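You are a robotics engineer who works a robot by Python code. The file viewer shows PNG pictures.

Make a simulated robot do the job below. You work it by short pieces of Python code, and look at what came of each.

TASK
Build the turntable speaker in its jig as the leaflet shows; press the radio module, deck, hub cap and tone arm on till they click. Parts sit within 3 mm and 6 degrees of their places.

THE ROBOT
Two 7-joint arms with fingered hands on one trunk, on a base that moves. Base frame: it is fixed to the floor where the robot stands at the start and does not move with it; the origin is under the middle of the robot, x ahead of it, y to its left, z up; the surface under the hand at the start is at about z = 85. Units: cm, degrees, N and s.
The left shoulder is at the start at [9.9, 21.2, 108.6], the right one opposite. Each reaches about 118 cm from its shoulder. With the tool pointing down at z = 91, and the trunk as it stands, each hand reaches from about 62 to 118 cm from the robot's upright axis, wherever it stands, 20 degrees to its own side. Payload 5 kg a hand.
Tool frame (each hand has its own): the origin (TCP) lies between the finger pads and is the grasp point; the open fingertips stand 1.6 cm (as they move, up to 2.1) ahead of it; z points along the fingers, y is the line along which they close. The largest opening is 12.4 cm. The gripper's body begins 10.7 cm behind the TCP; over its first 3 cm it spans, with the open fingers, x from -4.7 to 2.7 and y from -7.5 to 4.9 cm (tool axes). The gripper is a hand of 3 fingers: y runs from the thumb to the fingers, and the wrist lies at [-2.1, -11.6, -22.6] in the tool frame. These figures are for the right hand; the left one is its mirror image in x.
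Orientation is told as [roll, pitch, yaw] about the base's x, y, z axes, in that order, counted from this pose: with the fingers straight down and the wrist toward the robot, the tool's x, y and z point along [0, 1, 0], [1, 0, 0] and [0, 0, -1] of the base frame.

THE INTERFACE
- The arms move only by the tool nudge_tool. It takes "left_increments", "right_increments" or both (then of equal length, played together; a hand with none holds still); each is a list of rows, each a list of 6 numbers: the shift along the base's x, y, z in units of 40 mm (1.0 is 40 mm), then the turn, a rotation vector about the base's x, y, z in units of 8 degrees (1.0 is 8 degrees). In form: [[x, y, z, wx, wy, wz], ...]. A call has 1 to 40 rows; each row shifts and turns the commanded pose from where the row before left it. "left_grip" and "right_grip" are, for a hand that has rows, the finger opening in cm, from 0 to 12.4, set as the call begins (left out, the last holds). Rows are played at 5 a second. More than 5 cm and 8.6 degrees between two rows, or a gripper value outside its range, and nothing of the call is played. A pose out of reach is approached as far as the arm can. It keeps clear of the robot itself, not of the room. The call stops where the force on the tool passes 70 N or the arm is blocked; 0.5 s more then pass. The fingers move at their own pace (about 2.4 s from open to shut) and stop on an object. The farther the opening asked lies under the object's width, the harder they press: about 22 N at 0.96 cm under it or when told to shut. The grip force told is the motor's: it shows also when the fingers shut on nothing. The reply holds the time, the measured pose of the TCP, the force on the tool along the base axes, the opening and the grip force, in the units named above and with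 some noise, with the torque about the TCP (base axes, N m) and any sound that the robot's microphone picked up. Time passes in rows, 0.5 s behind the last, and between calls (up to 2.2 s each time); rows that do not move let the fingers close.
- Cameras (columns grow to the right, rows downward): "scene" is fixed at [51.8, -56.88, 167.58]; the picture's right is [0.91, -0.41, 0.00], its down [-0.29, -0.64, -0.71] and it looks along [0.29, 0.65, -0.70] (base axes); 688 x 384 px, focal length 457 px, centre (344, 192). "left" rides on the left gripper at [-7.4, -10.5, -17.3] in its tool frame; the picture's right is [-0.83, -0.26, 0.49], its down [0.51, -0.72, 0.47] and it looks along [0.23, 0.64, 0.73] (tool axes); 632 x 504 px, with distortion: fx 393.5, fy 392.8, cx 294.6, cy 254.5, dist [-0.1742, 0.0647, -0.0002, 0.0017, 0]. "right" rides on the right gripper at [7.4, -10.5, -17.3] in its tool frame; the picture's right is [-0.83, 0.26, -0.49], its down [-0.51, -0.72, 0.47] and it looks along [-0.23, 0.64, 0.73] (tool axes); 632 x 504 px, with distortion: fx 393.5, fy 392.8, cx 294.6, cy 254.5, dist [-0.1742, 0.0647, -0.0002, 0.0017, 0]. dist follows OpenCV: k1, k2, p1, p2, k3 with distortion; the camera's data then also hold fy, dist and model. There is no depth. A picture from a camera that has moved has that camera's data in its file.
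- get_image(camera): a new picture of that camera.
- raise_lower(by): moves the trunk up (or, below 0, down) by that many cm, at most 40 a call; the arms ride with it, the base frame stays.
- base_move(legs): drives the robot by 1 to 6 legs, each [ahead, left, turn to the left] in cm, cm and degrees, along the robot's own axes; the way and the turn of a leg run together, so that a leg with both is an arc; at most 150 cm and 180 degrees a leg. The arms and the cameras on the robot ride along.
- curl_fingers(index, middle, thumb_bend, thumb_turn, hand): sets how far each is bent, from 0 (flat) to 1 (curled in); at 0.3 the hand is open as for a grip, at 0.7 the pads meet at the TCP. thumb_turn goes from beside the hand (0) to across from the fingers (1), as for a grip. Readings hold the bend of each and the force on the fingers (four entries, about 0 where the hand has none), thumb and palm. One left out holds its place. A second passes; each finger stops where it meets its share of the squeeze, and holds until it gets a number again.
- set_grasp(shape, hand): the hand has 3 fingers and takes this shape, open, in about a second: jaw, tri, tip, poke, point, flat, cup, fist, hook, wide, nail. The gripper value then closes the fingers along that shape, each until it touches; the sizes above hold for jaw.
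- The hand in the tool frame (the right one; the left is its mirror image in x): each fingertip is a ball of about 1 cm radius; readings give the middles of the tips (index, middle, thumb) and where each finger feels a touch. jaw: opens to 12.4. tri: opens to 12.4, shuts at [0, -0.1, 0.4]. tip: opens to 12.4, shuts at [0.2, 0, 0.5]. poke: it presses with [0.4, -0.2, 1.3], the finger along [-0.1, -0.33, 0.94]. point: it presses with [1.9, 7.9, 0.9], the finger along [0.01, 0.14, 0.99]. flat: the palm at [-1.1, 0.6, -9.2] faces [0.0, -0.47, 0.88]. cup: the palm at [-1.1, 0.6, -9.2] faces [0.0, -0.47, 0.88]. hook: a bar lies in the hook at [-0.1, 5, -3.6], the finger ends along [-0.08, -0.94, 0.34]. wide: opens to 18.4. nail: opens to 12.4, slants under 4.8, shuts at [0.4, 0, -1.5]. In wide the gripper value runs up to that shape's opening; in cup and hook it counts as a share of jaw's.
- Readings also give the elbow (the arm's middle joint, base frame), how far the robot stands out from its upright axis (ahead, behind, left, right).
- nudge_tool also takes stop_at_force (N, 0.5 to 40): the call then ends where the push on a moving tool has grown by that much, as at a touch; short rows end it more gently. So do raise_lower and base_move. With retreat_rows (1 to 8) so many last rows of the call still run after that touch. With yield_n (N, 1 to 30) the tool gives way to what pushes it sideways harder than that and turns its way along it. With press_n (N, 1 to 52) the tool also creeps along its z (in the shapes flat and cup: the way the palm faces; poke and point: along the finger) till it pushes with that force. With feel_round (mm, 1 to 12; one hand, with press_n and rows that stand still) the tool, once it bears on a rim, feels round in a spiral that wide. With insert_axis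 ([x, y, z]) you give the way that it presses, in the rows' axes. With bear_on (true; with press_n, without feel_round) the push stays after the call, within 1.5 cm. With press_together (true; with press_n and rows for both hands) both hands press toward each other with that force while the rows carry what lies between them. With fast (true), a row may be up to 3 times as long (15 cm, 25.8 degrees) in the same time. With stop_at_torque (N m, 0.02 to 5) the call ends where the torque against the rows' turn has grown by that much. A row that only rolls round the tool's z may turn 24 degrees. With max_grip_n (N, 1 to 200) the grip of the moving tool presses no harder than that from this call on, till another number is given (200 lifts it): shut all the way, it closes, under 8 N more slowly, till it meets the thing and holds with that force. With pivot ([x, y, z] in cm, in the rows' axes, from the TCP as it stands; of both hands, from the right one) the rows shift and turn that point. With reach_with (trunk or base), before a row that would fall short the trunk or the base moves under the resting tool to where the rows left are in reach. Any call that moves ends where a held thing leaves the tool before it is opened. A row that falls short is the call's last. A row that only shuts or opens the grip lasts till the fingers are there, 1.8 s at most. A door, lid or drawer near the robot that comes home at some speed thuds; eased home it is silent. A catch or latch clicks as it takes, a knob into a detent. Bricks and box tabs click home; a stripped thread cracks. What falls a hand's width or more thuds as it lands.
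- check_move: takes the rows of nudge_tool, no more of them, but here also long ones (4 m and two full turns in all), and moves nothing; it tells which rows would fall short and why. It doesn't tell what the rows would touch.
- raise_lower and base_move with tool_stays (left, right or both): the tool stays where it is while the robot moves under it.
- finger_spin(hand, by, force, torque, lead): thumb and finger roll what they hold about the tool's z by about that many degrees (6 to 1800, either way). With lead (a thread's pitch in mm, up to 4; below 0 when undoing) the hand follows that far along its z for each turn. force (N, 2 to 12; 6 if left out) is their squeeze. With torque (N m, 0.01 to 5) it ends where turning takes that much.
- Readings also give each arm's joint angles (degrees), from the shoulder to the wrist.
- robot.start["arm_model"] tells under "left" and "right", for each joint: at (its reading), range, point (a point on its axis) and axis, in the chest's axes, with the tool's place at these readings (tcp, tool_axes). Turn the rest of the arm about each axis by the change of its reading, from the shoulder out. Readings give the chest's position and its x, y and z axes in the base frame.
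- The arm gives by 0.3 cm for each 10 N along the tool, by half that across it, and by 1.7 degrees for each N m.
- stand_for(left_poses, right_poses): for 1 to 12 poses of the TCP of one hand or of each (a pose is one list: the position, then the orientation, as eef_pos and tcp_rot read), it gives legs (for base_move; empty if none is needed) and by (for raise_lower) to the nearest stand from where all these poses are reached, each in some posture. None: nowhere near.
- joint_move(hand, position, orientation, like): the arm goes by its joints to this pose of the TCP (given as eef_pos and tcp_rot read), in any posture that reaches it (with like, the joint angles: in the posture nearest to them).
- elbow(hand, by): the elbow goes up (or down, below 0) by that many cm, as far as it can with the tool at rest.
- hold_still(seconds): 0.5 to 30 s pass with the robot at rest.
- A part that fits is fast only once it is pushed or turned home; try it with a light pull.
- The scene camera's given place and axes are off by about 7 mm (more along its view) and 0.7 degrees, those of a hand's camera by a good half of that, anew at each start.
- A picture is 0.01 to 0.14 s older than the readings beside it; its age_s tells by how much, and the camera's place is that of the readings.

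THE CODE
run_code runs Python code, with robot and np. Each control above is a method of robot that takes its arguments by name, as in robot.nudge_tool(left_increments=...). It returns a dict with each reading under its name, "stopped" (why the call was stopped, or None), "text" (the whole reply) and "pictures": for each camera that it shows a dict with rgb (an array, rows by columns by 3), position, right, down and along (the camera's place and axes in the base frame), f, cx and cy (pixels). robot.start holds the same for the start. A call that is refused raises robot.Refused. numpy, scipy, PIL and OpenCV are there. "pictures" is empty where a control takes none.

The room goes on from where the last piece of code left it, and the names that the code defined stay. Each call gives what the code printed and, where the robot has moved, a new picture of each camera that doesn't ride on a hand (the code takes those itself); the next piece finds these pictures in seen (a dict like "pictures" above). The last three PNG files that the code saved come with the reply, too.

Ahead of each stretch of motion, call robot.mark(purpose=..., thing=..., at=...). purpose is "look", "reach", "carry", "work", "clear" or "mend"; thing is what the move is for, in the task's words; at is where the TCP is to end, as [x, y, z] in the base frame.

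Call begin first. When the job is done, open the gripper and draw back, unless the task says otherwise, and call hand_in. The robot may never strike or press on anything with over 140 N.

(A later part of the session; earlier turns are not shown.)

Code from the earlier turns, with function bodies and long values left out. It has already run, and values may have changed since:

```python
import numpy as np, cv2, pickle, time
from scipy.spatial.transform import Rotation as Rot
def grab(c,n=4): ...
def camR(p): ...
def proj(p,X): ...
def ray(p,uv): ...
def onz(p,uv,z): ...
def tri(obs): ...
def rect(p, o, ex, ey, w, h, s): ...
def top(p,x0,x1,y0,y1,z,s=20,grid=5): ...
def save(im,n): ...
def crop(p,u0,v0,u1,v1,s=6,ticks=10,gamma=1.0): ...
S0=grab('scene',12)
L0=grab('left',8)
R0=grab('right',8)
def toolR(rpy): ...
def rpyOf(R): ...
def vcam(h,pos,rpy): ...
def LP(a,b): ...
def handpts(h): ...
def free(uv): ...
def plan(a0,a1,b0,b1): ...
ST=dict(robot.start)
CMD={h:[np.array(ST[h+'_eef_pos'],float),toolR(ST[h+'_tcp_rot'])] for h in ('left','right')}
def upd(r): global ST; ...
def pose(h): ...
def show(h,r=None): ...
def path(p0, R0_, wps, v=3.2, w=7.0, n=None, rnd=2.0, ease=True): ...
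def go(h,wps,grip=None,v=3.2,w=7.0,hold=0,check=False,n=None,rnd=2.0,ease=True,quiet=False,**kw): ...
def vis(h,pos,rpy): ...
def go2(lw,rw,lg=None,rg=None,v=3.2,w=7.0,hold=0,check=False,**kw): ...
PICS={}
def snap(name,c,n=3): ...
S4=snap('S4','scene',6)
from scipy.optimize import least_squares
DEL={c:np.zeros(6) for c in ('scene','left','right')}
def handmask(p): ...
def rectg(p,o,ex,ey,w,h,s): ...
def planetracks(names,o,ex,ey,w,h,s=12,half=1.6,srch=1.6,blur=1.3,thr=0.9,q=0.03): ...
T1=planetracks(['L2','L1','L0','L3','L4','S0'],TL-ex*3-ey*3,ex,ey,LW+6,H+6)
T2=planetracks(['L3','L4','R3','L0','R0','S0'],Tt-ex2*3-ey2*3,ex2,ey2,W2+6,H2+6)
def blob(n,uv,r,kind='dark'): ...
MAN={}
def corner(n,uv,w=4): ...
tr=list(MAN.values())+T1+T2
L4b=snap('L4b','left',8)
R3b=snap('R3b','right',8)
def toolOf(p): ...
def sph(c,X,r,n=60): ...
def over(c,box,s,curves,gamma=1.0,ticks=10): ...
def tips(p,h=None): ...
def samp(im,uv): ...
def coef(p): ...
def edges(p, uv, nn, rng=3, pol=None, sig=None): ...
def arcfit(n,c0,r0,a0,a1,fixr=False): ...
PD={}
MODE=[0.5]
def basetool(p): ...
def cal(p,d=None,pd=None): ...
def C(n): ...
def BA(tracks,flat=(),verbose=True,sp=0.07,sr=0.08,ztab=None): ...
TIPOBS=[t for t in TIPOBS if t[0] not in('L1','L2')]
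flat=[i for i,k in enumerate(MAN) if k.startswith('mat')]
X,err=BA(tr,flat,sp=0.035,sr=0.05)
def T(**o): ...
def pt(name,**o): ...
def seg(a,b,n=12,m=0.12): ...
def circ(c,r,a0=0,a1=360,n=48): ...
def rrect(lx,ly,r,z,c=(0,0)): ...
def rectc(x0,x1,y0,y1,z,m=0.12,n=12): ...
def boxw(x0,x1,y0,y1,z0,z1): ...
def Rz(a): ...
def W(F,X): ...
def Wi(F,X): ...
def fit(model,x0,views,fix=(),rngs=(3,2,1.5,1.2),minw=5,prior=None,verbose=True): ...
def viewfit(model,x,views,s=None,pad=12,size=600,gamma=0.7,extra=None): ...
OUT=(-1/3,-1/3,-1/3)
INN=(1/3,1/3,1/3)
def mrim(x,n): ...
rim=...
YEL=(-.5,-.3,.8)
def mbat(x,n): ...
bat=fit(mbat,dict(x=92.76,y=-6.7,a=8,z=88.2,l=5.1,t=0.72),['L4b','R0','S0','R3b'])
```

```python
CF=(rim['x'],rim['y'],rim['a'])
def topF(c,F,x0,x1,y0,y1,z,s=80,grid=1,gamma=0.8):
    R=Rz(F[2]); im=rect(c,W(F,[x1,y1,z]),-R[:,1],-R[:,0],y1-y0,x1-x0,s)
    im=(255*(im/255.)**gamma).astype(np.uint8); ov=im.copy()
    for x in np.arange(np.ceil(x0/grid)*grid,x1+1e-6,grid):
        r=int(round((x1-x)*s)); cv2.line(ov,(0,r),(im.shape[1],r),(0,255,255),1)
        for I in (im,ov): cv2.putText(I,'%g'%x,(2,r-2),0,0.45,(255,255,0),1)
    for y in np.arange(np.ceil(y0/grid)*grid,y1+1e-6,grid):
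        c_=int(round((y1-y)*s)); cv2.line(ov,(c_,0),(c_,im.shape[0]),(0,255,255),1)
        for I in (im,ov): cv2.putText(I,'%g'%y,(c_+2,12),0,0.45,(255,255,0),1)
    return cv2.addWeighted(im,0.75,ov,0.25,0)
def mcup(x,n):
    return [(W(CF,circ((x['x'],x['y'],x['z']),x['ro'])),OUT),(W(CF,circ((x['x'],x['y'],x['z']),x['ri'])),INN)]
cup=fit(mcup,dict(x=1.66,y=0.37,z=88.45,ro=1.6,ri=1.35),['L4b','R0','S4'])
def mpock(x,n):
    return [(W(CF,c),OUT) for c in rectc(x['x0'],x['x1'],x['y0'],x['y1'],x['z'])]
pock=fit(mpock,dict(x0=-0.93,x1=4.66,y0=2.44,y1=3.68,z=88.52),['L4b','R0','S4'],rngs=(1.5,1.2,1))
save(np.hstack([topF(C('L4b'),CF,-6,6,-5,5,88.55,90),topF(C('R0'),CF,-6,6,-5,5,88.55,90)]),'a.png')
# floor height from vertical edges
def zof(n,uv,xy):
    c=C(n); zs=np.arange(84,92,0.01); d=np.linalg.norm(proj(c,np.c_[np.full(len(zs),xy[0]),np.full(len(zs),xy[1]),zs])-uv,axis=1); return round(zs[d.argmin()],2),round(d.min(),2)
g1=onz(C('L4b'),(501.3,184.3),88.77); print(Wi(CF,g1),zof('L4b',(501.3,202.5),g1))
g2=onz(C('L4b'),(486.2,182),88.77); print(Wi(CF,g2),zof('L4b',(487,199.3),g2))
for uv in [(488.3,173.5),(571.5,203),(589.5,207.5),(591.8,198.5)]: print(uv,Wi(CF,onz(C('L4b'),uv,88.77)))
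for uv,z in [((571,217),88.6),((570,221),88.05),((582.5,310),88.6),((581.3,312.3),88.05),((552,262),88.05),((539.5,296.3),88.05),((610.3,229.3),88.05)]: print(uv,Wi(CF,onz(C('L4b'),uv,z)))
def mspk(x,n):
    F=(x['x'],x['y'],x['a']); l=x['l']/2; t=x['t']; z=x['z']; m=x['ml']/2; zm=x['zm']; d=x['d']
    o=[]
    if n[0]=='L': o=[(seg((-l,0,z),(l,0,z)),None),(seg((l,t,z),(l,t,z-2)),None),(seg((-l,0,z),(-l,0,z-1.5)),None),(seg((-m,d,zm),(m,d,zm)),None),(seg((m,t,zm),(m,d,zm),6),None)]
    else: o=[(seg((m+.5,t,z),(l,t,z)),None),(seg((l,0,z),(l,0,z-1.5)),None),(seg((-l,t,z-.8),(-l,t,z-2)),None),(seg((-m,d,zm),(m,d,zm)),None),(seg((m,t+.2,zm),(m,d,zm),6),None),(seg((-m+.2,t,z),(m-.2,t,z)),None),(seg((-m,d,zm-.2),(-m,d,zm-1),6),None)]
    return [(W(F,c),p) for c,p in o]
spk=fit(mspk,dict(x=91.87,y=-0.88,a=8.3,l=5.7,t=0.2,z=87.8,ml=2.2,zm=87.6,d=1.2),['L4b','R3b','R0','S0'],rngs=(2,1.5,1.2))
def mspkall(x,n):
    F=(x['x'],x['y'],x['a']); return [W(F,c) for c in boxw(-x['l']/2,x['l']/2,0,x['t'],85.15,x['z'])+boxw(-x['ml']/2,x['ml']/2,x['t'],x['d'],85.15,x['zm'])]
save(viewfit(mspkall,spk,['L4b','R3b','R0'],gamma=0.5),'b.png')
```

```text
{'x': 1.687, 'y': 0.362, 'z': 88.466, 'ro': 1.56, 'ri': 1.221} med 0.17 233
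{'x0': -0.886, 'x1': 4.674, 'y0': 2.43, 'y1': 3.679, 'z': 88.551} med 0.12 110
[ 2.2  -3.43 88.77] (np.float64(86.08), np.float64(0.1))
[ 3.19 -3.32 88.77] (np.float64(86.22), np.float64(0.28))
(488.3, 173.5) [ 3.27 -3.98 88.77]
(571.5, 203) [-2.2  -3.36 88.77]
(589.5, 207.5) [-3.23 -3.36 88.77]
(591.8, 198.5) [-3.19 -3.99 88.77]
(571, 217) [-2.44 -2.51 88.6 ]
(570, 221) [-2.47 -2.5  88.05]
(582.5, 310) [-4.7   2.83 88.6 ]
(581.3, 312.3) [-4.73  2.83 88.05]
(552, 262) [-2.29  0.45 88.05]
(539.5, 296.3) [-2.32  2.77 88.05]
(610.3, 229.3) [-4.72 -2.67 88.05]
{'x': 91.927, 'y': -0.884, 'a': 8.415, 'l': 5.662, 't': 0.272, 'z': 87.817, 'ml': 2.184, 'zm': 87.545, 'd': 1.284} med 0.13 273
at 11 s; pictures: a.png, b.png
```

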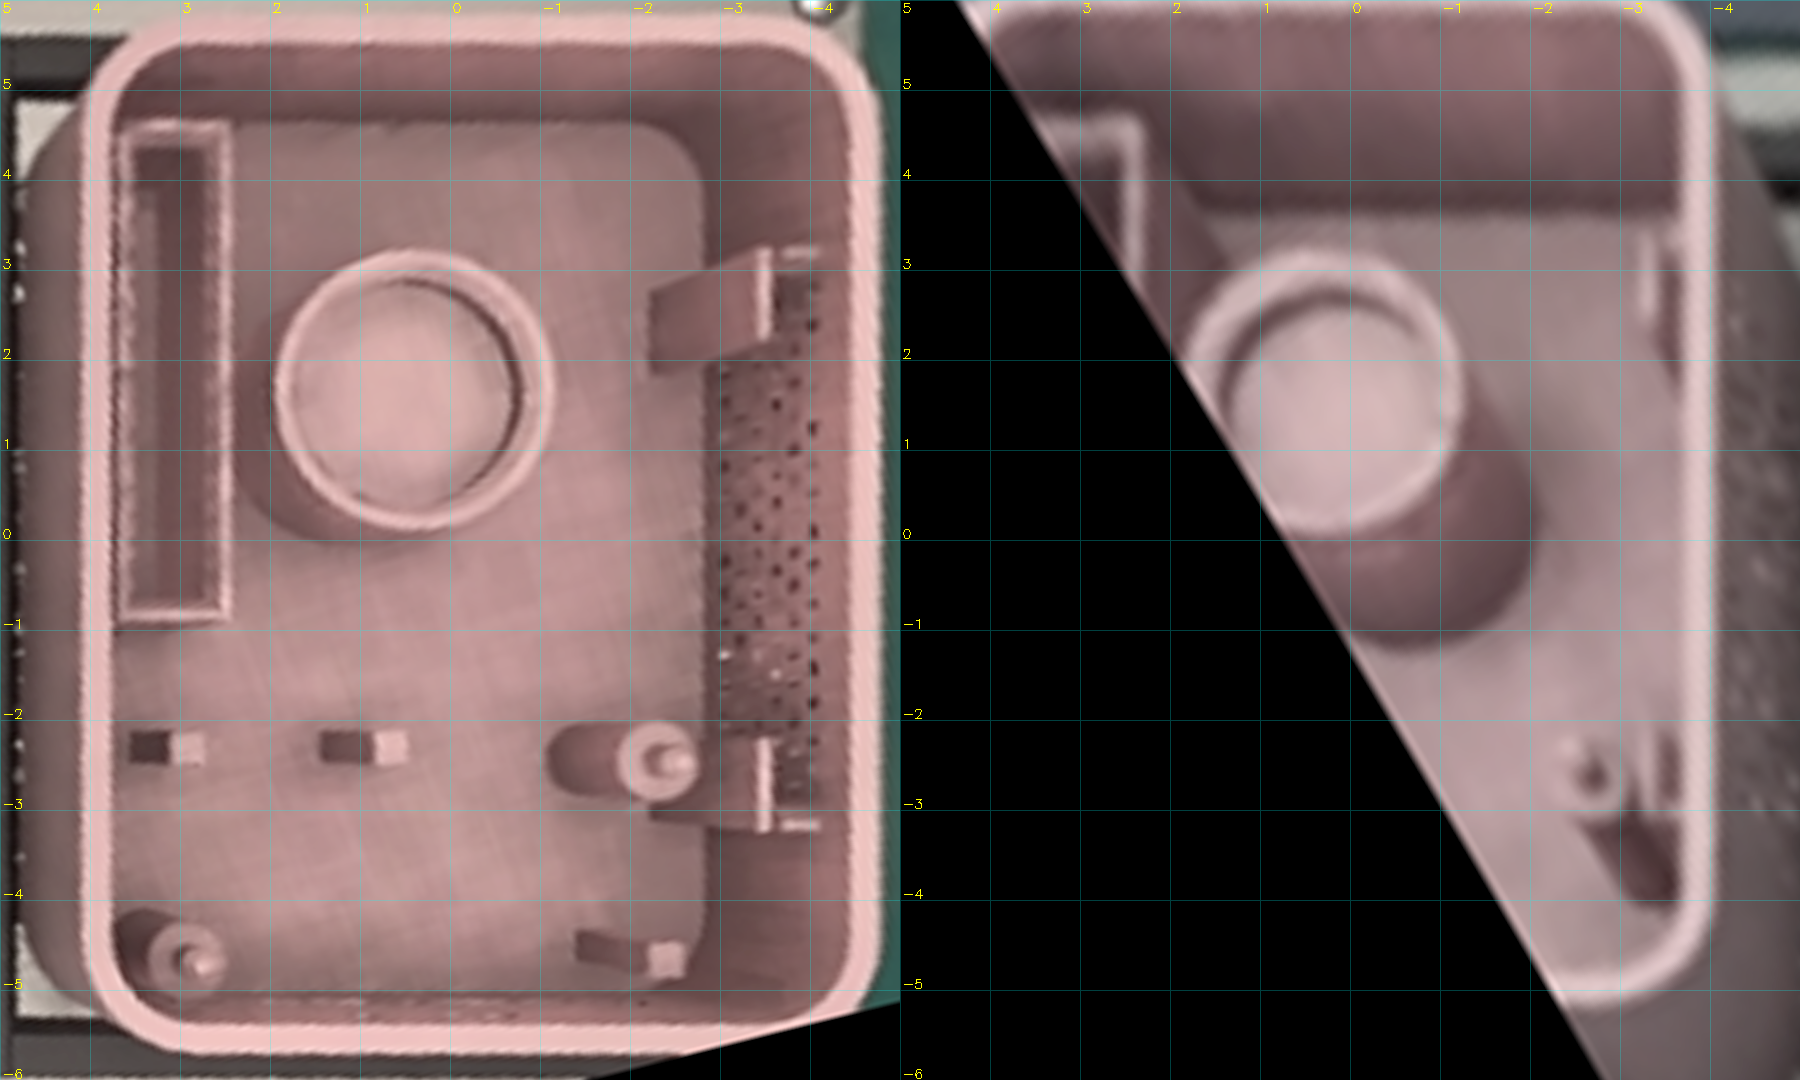

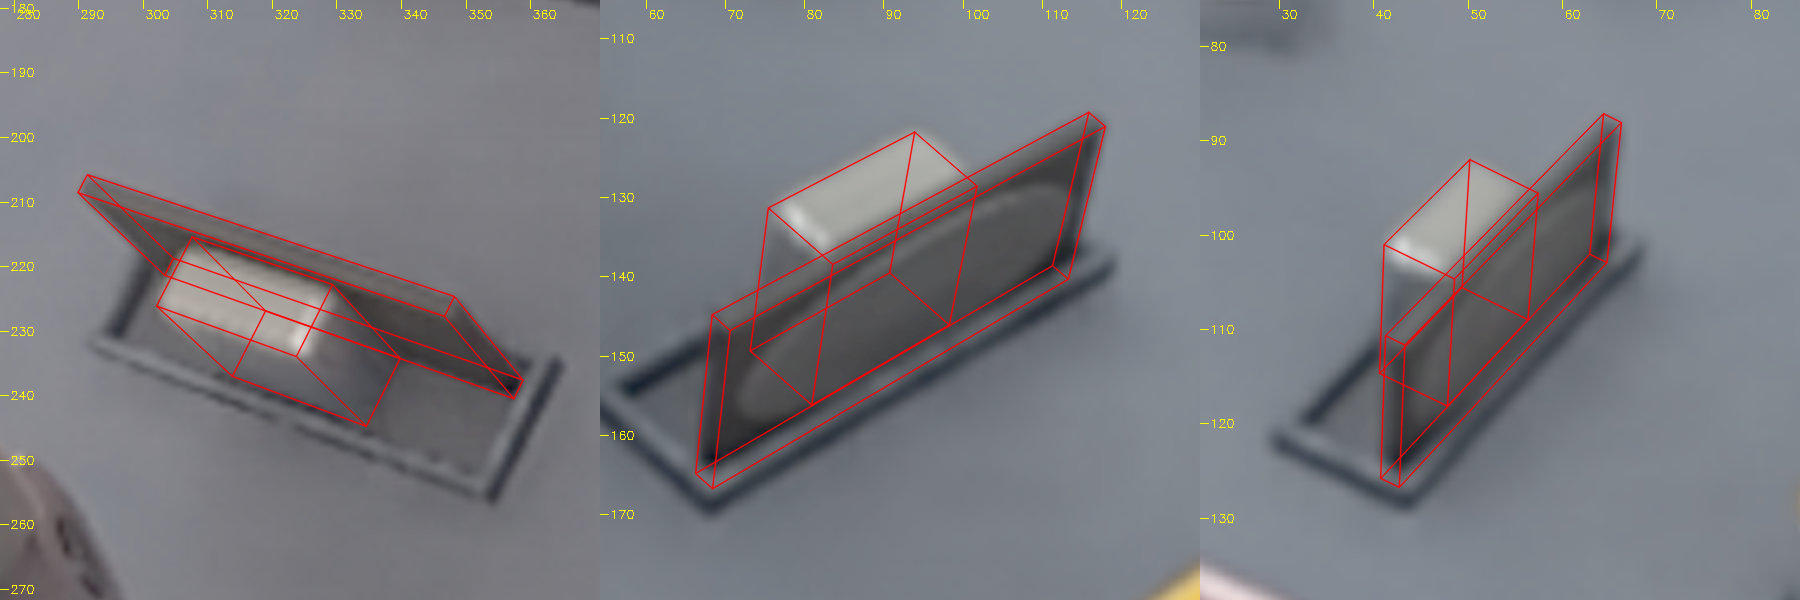

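```python
def Rx(a): return Rot.from_euler('x',a,degrees=True).as_matrix()
def Ry(a): return Rot.from_euler('y',a,degrees=True).as_matrix()
# commanded frame offset: what the arm reaches minus what I think is commanded
OFF={'left':np.array([0.14,0.06,-0.05]),'right':np.array([0.06,0.02,0.02])}
for h in OFF: CMD[h][0]=CMD[h][0]+OFF[h]
Rb=toolR((0,0,bat['a']-90))@Rx(-3.5); gj=np.array([0,-0.04,0.43])
pb=np.array([bat['x'],bat['y'],87.58])-Rb@gj
print(pb,rpyOf(Rb))
go('left',[(pb+[0,0,4],Rb)],check=True)
robot.mark(purpose='reach',thing='battery',at=pb.tolist())
go('left',[(pb+[-2,3,6.5],toolR((0,2,-68))),(pb+[0,0,3.5],Rb)],hold=3)
L5=snap('L5','left',6); R5=snap('R5','right',6); S5=snap('S5','scene',4)
save(crop(L5,0,0,632,504,2,50),'a.png'); save(crop(R5,0,0,320,300,4,20,0.7),'b.png')
```

```text
[92.76 -6.69 88.01] [ -0.    -3.5  -81.53]
every row is in reach
left fingertips at the last pose, as now bent (base frame): [[92.2, -9.1, 91.6], [94.5, -8.7, 91.6], [92.4, -4.4, 91.4]]
t 13.3 left pos [92.72, -6.78, 91.46] rot [0.0, -3.5, -81.5] F [-1.1, -0.1, 0.3] T [-0.01, -0.03, -0.01] w 2.52 g 0.1 stop None
    left joints allow a turn about the tool's z of: [30.0, -180.0]
at 13 s; pictures: scene, a.png, b.png
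```

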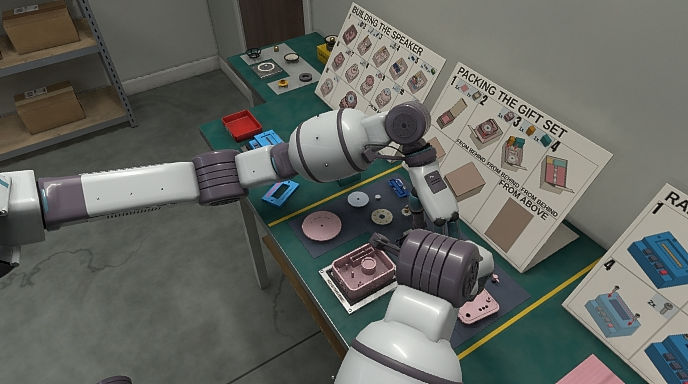

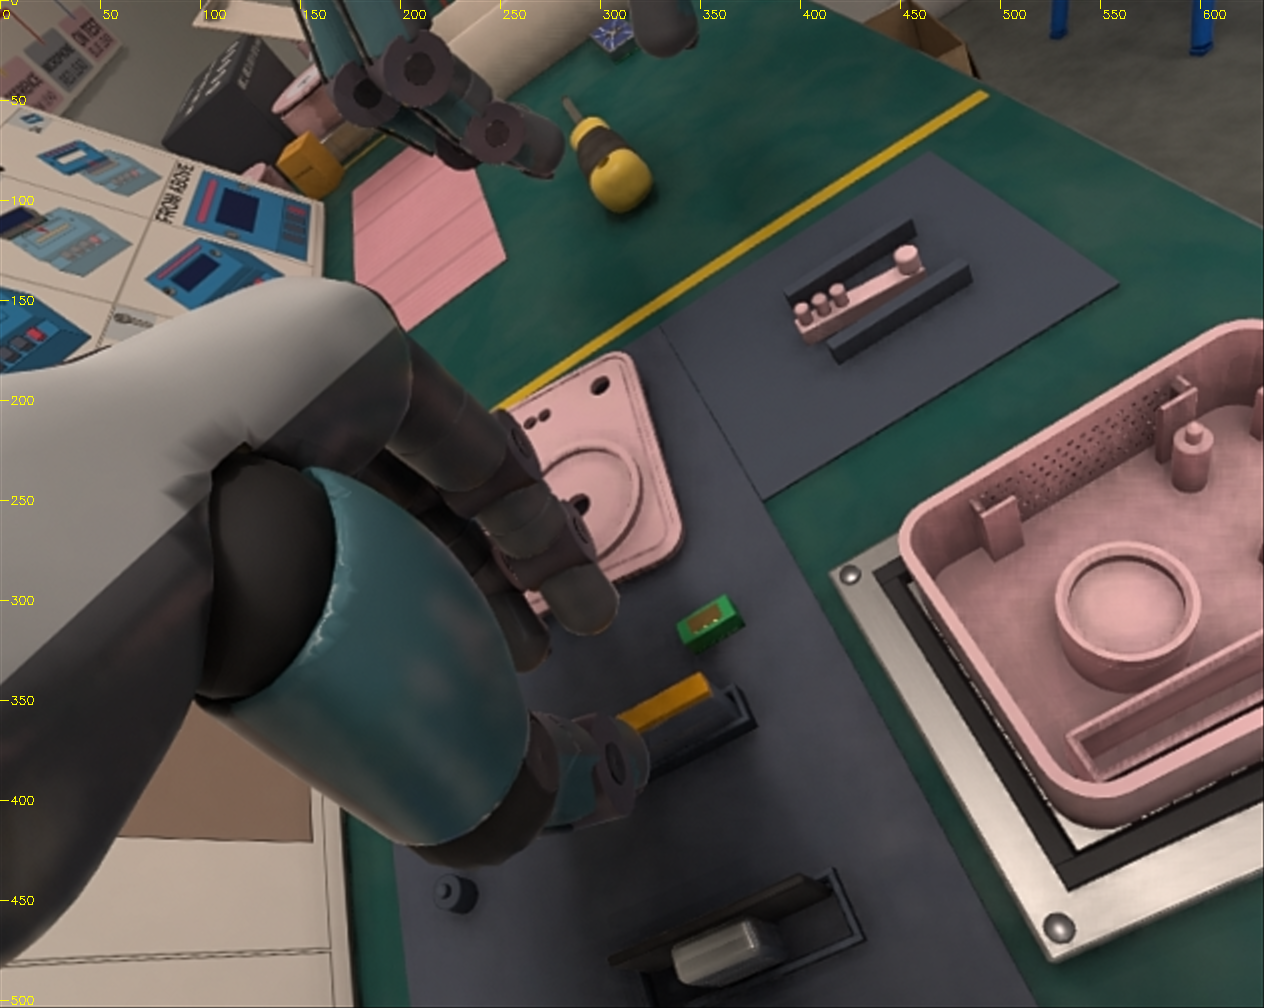

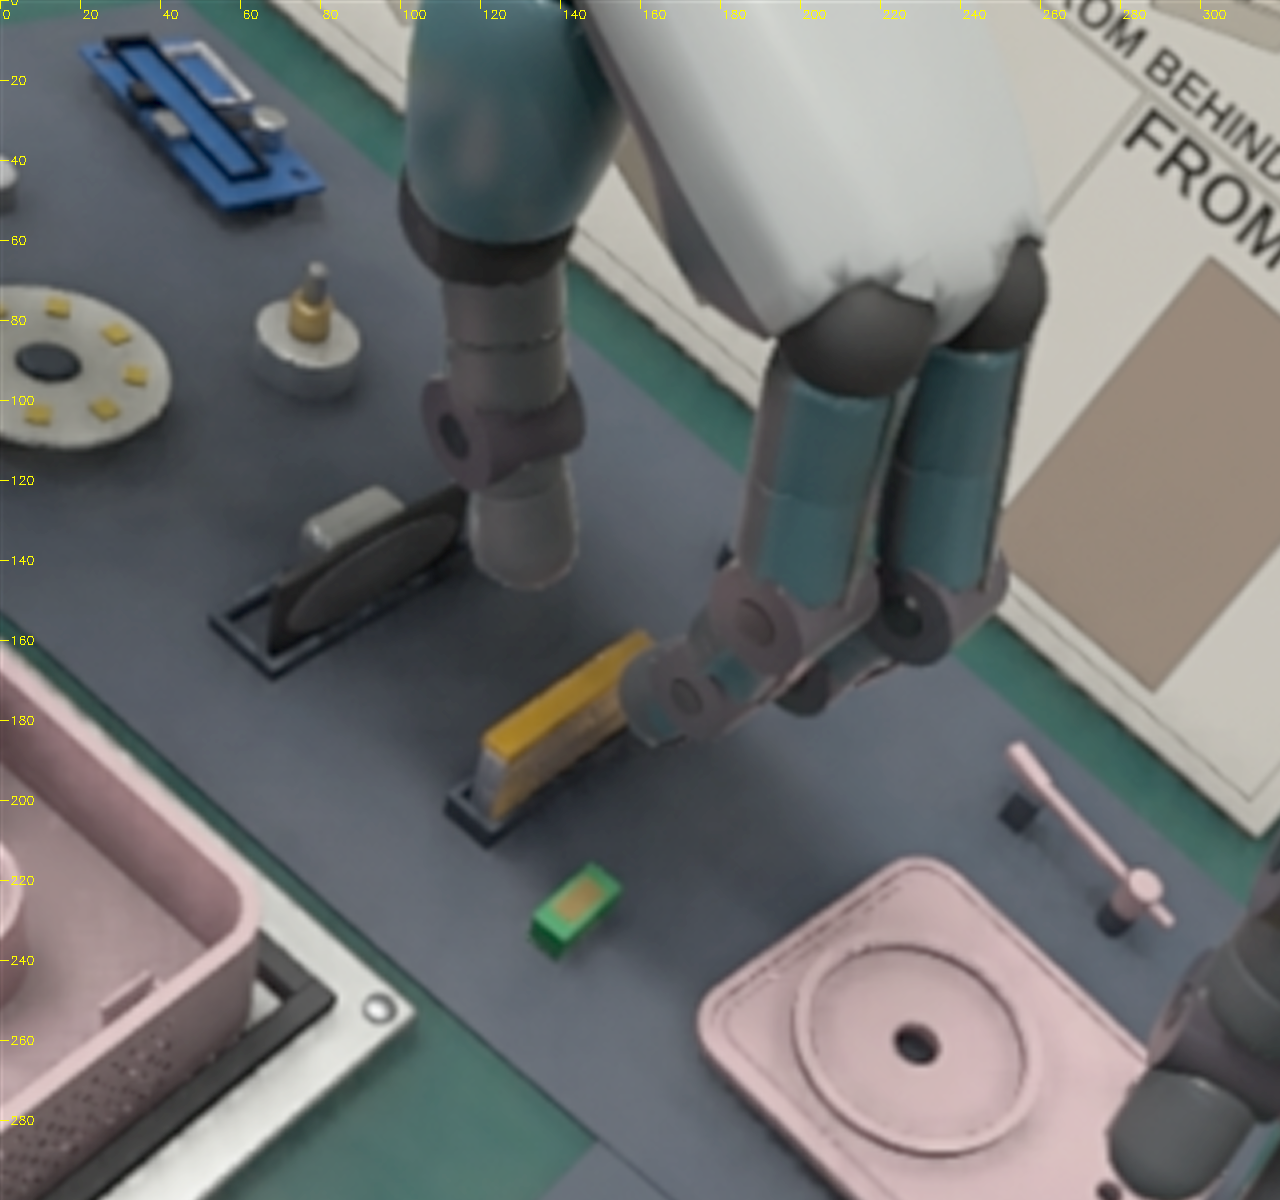

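```python
for d in MAN.values():
    if 'R3' in d and 'R3b' not in d: pass
MAN['deckk']['L5']=blob('L5',(299.8,192.3),9); MAN['deckk']['R5']=blob('R5',(259,317.5),9); MAN['deckc']['R5']=blob('R5',(229,261),10)
MAN['scrFR']['L5']=np.array([425.2,287.3]); MAN['scrFR']['R5']=np.array([94.8,252.4])
MAN['scrFL']={'L4':np.array([393.3,292.7]),'L5':np.array([529.5,464.2])}
MAN['matE']['L5']=np.array([381,250.5]); MAN['matD']['L5']=np.array([560,143])
MAN['led'].pop('R3',None)
print(MAN['led'])
MODELS={}
def GBA(tracks,models,flat=(),rngs=(2,1.3),sp=0.035,sr=0.05,verbose=True,cross=(),ztab=None):
    cams=['scene','left','right']
    names=sorted({n for t in tracks for n in t}|{n for m in models.values() for n in m[2]}|{c[0] for c in cross}); hn=[n for n in names if PICS[n]['name']!='scene']
    tn=[n for n in names if any(n in t for t in tracks)]
    X0=np.array([tri([(C(n),uv) for n,uv in t.items()])[0] for t in tracks])
    idx={n:[i for i,t in enumerate(tracks) if n in t] for n in tn}
    obs={n:np.array([tracks[i][n] for i in idx[n]]) for n in tn}
    cd={n:(ray(PICS[n],obs[n])@camR(PICS[n]).T) for n in tn}
    def pts(cs):
        A=np.zeros((len(tracks),3,3)); b=np.zeros((len(tracks),3))
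        for n in tn:
            d=cd[n]@camR(cs[n]); w=1/np.sum((X0[idx[n]]-cs[n]['position'])**2,1)
            M=(np.eye(3)-d[:,:,None]*d[:,None,:])*w[:,None,None]; A[idx[n]]+=M; b[idx[n]]+=M@cs[n]['position']
        return np.linalg.solve(A,b[...,None])[...,0]
    mk=[(m,k) for m in models for k in models[m][1] if not k.startswith('_')]
    for rng in rngs:
        data={}
        for m,(f,x,views) in models.items():
            for n in views:
                c=C(n); cvs=f(x,n); E=[];N=[];Mk=[]
                for item in cvs:
                    cv,pol=item if isinstance(item,tuple) else (item,None)
                    uv=proj(c,cv); t=np.gradient(uv,axis=0); t/=np.linalg.norm(t,axis=1,keepdims=True)+1e-9; nn=np.c_[-t[:,1],t[:,0]]
                    e,w=edges(PICS[n],uv,nn,rng,pol); E.append(e);N.append(nn);Mk.append(w>6)
                Mk=np.concatenate(Mk); data[m,n]=(Mk,np.vstack(E)[Mk],np.vstack(N)[Mk])
        cache={}
        def res(x,full=False):
            D={c:x[6*i:6*i+6] for i,c in enumerate(cams)}; pd={n:x[18+6*i:24+6*i] for i,n in enumerate(hn)}
            cs={n:cal(PICS[n],D[PICS[n]['name']],pd.get(n)) for n in names}
            mp={m:dict(models[m][1]) for m in models}
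            for (m,k),v in zip(mk,x[18+6*len(hn):]): mp[m][k]=v
            X=pts(cs); rs={n:proj(cs[n],X[idx[n]])-obs[n] for n in tn}
            tp=[]
            for n,k,uv in TIPOBS:
                c=cal(PICS[n],D[PICS[n]['name']]); t,R=c['tool']; tp.append(proj(c,t+R@np.array(c['st'][c['name']+'_fingertips'][k]))-uv)
            for n,Xw,uv in cross: tp.append((proj(cs[n],Xw)-uv)*1.5)
            er={}
            for (m,n),(Mk,E,N) in data.items():
                key=(m,n,tuple(mp[m].values()))
                if key not in cache: cache[key]=np.vstack([i[0] if isinstance(i,tuple) else i for i in models[m][0](mp[m],n)])[Mk]
                er[m,n]=np.sum((proj(cs[n],cache[key])-E)*N,1)
            if full: return X,rs,np.array(tp),er,mp
            rob=lambda r:np.sign(r)*np.sqrt(2*np.log1p(r*r/2))
            r=rob(np.concatenate([rs[n].ravel() for n in tn])/0.3); r2=rob(np.concatenate(list(er.values()))/0.3)*0.4
            fl=(X[list(flat),2]-(X[list(flat),2].mean() if ztab is None else ztab))/0.06 if len(flat) else []
            return np.r_[r,r2,x[:6]/0.6,x[6:18]/0.3,(x[18:18+6*len(hn)].reshape(-1,6)/np.r_[[sp]*3,[sr]*3]).ravel(),np.ravel(tp)/1.5,fl,(x-x0)[18+6*len(hn):]/2]
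        x0=np.concatenate([DEL[c] for c in cams]+[PD.get(n,np.zeros(6)) for n in hn]+[[models[m][1][k] for m,k in mk]])
        r=least_squares(res,x0,max_nfev=12)
        for i,c in enumerate(cams): DEL[c]=r.x[6*i:6*i+6]
        for i,n in enumerate(hn): PD[n]=r.x[18+6*i:24+6*i]
        X,rs,tp,er,mp=res(r.x,True)
        for m in models: models[m][1].update(mp[m])
    sd=np.sqrt(np.diag(np.linalg.inv(r.jac.T@r.jac)))
    if verbose:
        for i,c in enumerate(cams): print(c,DEL[c],sd[6*i:6*i+6])
        for n in hn: print(n,PD.get(n),end='; ')
        print('\ntips',tp.round(1).tolist())
        for m in models: print(m,{k:round(float(v),3) for k,v in models[m][1].items()},[round(float(np.median(np.abs(er[m,n]))),2) for n in models[m][2]])
    err=np.zeros(len(tracks))
    for n in tn: err[idx[n]]=np.maximum(err[idx[n]],np.linalg.norm(rs[n],axis=1))
    return X,err
def mcupw(x,n): return [(circ((x['x'],x['y'],x['z']),x['ro']),OUT)]
cw=W(CF,[cup['x'],cup['y'],cup['z']]); cupw=dict(x=cw[0],y=cw[1],z=cw[2],ro=1.56)
def mdisc(x,n): return [(circ((x['x'],x['y'],x['z']),x['r']),OUT)]
label=fit(mdisc,dict(x=86.42,y=15.3,z=86.4,r=2.7),['L0','L3','S0'])
led=fit(mdisc,dict(x=89.11,y=7.54,z=86.4,r=2.65),['L0','L3','S0','R3b'])
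plat=fit(mdisc,dict(x=74.9,y=10.89,z=86.5,r=4.7),['L4b','S0','L0'])
def mbat5(x,n):
    o=mbat(x,n)
    return o if n!='L5' else [o[2],(o[1][0][7:],YEL),(o[3][0][:4],YEL)]
tr=list(MAN.values())+T1+T2; flat=[i for i,k in enumerate(MAN) if k.startswith('mat')]
MODELS=dict(rim=(mrim,rim,['L4','L5','R0','R5','S4']),cup=(mcupw,cupw,['L4','L5','R0','S4']),bat=(mbat5,bat,['L4','L5','R0','R3b','S0']),label=(mdisc,label,['L0','L3','S0']),led=(mdisc,led,['L0','L3','S0','R3b']),plat=(mdisc,plat,['L4','S0','L0']))
def wtips(st,h): return np.array(st[h+'_eef_pos'])+np.array(st[h+'_fingertips'])@toolR(st[h+'_tcp_rot']).T
save(np.hstack([over(C('R5'),(90,90,220,200),6,[(sph(C('R5'),X,0.95),(255,0,0)) for X in wtips(R5['st'],'left')],0.6),over(C('L5'),(220,0,350,110),6,[(sph(C('L5'),X,0.95),(255,0,0)) for X in wtips(R5['st'],'right')],0.6)]),'b.png')
save(viewfit(mrim,rim,['L5'],size=900),'a.png')
t0=time.time(); X,err=GBA(tr,MODELS,flat,rngs=(3,1.5)); print(time.time()-t0)
for k,x,e in zip(MAN,X,err): print(k,x,round(e,2))
```

```text
{'S0': array([381.55, 216.13]), 'L0': array([585.33, 193.95]), 'L3': array([586.15, 315.15]), 'L4': array([292.16, 322.63])}
{'x': 86.421, 'y': 15.296, 'z': 86.346, 'r': 2.613} med 0.07 148
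{'x': 89.1, 'y': 7.602, 'z': 86.35, 'r': 2.516} med 0.1 175
{'x': 74.895, 'y': 10.883, 'z': 86.576, 'r': 4.568} med 0.16 96
scene [ 0.15 -0.02  0.68  0.2   0.71 -0.38] [0.18 0.15 0.12 0.07 0.09 0.06]
left [ 0.06 -0.05  0.49 -0.08 -0.25 -0.51] [0.04 0.04 0.06 0.07 0.05 0.05]
right [ 0.27  0.22 -0.39 -0.03 -0.19  0.52] [0.07 0.06 0.07 0.08 0.09 0.06]
L0 [-0.   -0.02 -0.02  0.01  0.04 -0.04]; L1 [ 0.   -0.   -0.01  0.    0.    0.  ]; L2 [-0.    0.04  0.    0.01 -0.    0.01]; L3 [ 0.03 -0.01 -0.04 -0.01  0.    0.01]; L4 [-0.04  0.01  0.    0.04 -0.03  0.02]; L5 [ 0.01  0.    0.06 -0.04  0.05 -0.02]; R0 [ 0.02  0.02  0.03  0.06 -0.05 -0.01]; R3 [-0.01 -0.01 -0.02 -0.05  0.02 -0.03]; R3b [-0.   -0.01 -0.01 -0.02  0.01  0.02]; R5 [-0.   -0.01  0.   -0.01 -0.01  0.03]; 
tips [[-1.0, 0.2], [-0.2, 0.0], [0.6, -1.0], [0.5, 2.0], [0.6, -0.7], [-0.6, 0.6]]
rim {'x': 77.897, 'y': -5.379, 'a': 8.552, 'z': 89.364, 'lx': 11.156, 'ly': 8.56, 'r': 1.281, 't': 0.314} [0.11, 0.1, 0.13, 0.07, 0.13]
cup {'x': 79.51, 'y': -4.764, 'z': 88.455, 'ro': 1.553} [0.01, 0.11, 0.12, 0.12]
bat {'x': 92.79, 'y': -6.687, 'a': 8.526, 'z': 88.034, 'l': 5.112, 't': 0.76} [0.06, 0.13, 0.12, 0.1, 0.12]
label {'x': 86.473, 'y': 15.308, 'z': 86.283, 'r': 2.615} [0.12, 0.01, 0.12]
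led {'x': 89.156, 'y': 7.608, 'z': 86.28, 'r': 2.519} [0.12, 0.12, 0.12, 0.23]
plat {'x': 74.937, 'y': 10.871, 'z': 86.479, 'r': 4.579} [0.13, 0.12, 0.13]
15.593374252319336
label [86.47 15.31 86.3 ] 0.1
plat [74.94 10.86 86.39] 0.17
led [89.2   7.52 86.22] 1.32
deckc [ 94.47 -17.32  86.16] 0.22
deckk [ 92.34 -22.9   86.58] 0.31
scrFR [85.55 -9.89 85.8 ] 0.39
scrNL [70.24 -0.87 85.76] 0.07
matA [70.06  3.6  85.17] 0.47
matB [100.51  21.05  85.28] 0.41
matC [82.69 18.33 85.08] 0.47
matD [ 73.05 -16.82  84.88] 0.22
matE [ 87.56 -14.57  85.08] 0.23
shaft [95.19  6.55 88.23] 0.07
scrFL [83.88  1.2  85.78] 0.06
at 13 s; pictures: b.png, a.png
```

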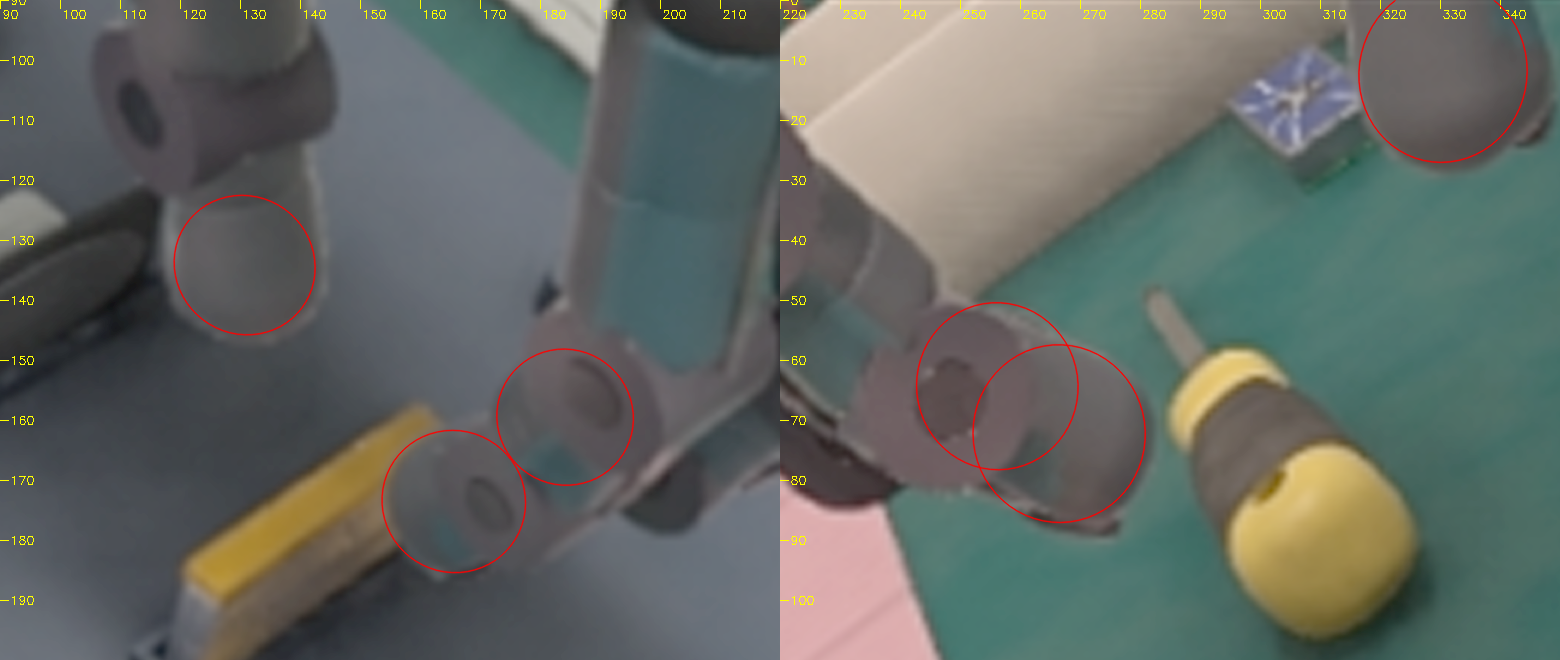

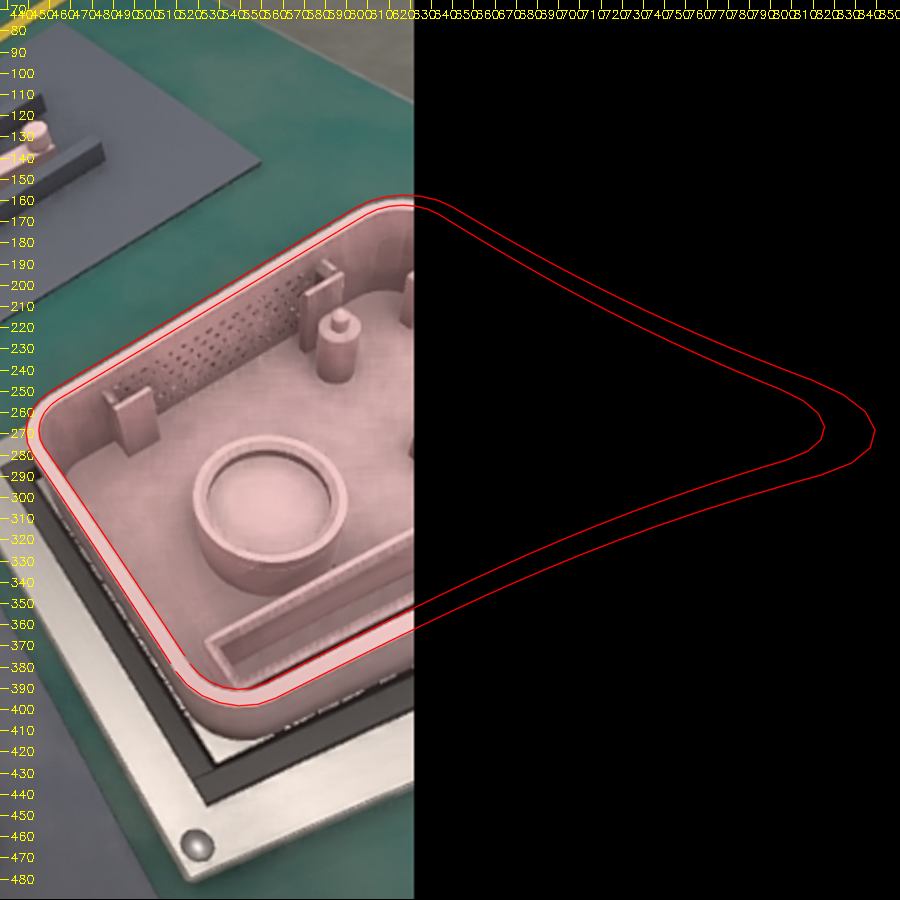

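```python
def sync(h): CMD[h]=list(pose(h))
CF=(rim['x'],rim['y'],rim['a'])
Rb=toolR((0,0,bat['a']-90))@Rx(-3.5)
pb=np.array([bat['x'],bat['y'],87.6])-Rb@gj
sync('left')
robot.mark(purpose='reach',thing='battery',at=pb.tolist())
go('left',[(pb,Rb)],grip=1.8,v=1.2,stop_at_force=6,hold=1)
def shut(h,g=0.0,f=8,n=1,**kw):
    r=upd(robot.nudge_tool(**{h+'_increments':[[0]*6]*n,h+'_grip':g},max_grip_n=f,**kw)); show(h); fing(h); return r
def fing(h): print('   tips',ST[h+'_fingertips'],'ff',ST[h+'_finger forces'],'world',wtips(ST,h).round(2).tolist())
shut('left',0,8)
L6=snap('L6','left',4); R6=snap('R6','right',4)
save(np.hstack([crop(L6,230,260,400,430,5,10,0.7),crop(R6,80,100,250,270,5,10,0.7)]),'a.png')
```

```text
t 15.2 left pos [92.71, -6.62, 88.0] rot [0.0, -3.5, -81.4] F [-0.2, -0.6, 0.5] T [0.01, -0.03, 0.01] w 1.79 g 0.1 stop None
    left joints allow a turn about the tool's z of: [40.0, -180.0]
t 16.7 left pos [92.7, -6.63, 88.05] rot [0.0, -3.5, -81.4] F [0.5, -0.4, 0.1] T [0.04, -0.03, -0.01] w 0.09 g 8.0 stop None
    left joints allow a turn about the tool's z of: [40.0, -180.0]
   tips [[-0.99, 0.99, 0.52], [1.66, 1.12, 0.49], [0.0, -1.32, 0.4]] ff [5.2, 2.8, 0.1, 0.1, 7.9, 0.0] world [[91.87, -7.79, 87.59], [94.51, -7.52, 87.63], [92.51, -5.35, 87.57]]
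at 17 s; pictures: scene, a.png
```

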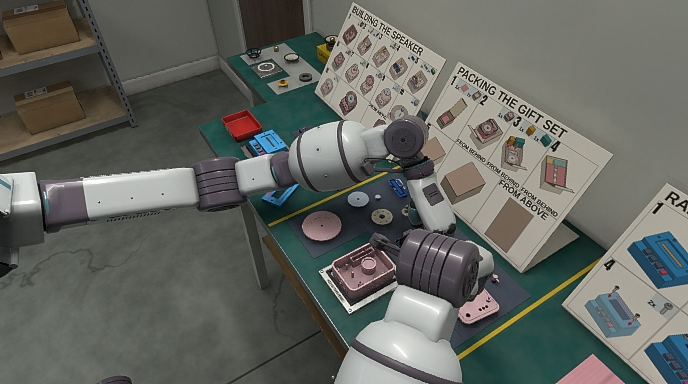

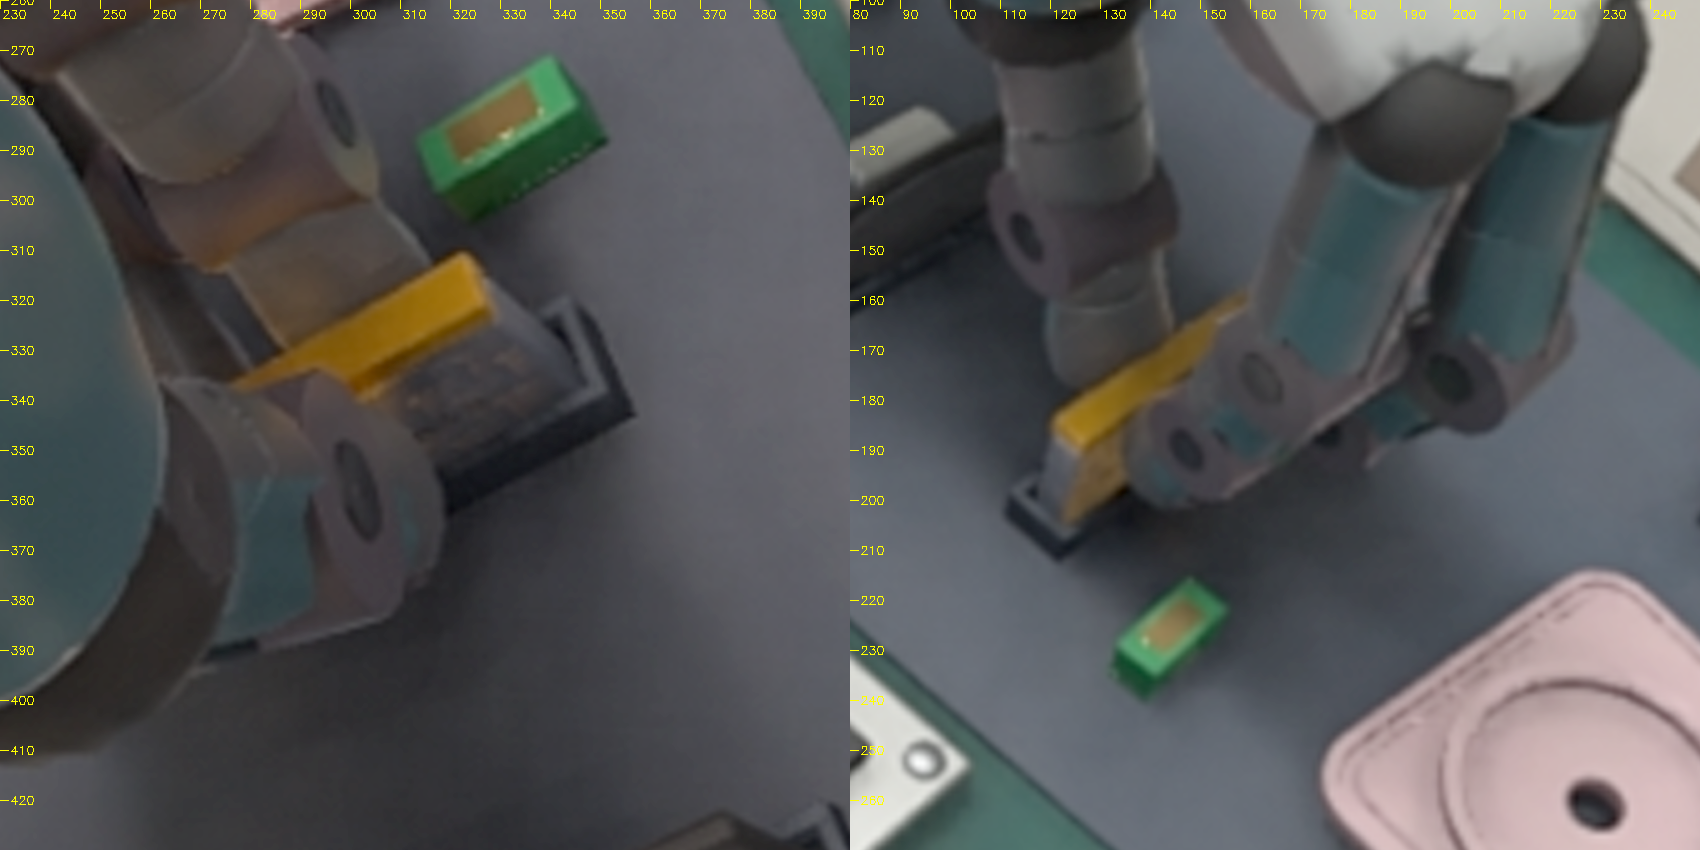

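```python
pock=fit(mpock,pock,['L4','L5','R0','S4'],rngs=(1.5,1.2,1))
def mbat6(x,n):
    o=mbat(x,n)
    if n[0]=='L': return [o[2],(o[1][0][8:],YEL),(o[3][0][:6],YEL)]
    return [o[2],(o[1][0][3:],YEL),(o[3][0][:3],YEL)]
b6=fit(mbat6,bat,['L6','R6'],fix=('l','t'))
t6,R6m=pose('left'); bin_=R6m.T@(np.array([b6['x'],b6['y'],b6['z']])-t6); print('battery top centre in tool',bin_)
pc=W(CF,[(pock['x0']+pock['x1'])/2,(pock['y0']+pock['y1'])/2,0]); print(pc)
Rp=Rz(CF[2]-b6['a'])@R6m
def bat_tcp(ztop): return pc+[0,0,ztop]-Rp@bin_
sync('left')
robot.mark(purpose='carry',thing='battery',at=bat_tcp(91).tolist())
go('left',[(t6+[0,0,2.5],None),(t6+[-2,0.6,5.6],None),(bat_tcp(93.6)+[1,-0.3,0],Rp),(bat_tcp(92.2),Rp)],v=2.2,hold=3,rnd=1.0)
fing('left')
L7=snap('L7','left',4); S7=snap('S7','scene',4)
def batbox(t,R): 
    F=Rz(b6['a']); return [t+(R@(R6m.T@(F@np.array(c).T)+bin_[:,None])).T for c in boxw(-2.5,2.5,-.31,.31,-3,0)]
pk=[W(CF,c) for c in rectc(pock['x0'],pock['x1'],pock['y0'],pock['y1'],pock['z'],0,2)]
save(np.hstack([over(C('L7'),(230,260,400,430),5,[(c,(255,0,0)) for c in batbox(*pose('left'))]+[(c,(0,255,255)) for c in pk],0.7),over(C('S7'),(325,205,410,290),10,[(c,(255,0,0)) for c in batbox(*pose('left'))]+[(c,(0,255,255)) for c in pk],0.7)]),'a.png')
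```

```text
{'x0': -0.881, 'x1': 4.677, 'y0': 2.427, 'y1': 3.685, 'z': 88.493} med 0.13 144
{'x': 92.774, 'y': -6.658, 'a': 8.095, 'z': 87.973, 'l': 5.112, 't': 0.76} med 0.06 49
battery top centre in tool [0.07 0.03 0.08]
[79.32 -2.08  0.  ]
t 19.6 left pos [79.2, -2.01, 92.21] rot [0.1, -3.3, -80.9] F [0.0, 0.3, -0.7] T [-0.03, -0.01, -0.01] w 0.12 g 7.8 stop None
    left joints allow a turn about the tool's z of: [140.0, -210.0]
   tips [[-0.99, 0.99, 0.52], [1.61, 0.99, 0.52], [0.0, -1.32, 0.4]] ff [5.2, 3.0, 0.0, 0.1, 8.1, 0.1] world [[78.38, -3.17, 91.75], [80.95, -2.76, 91.75], [79.0, -0.73, 91.73]]
at 20 s; pictures: scene, a.png
```

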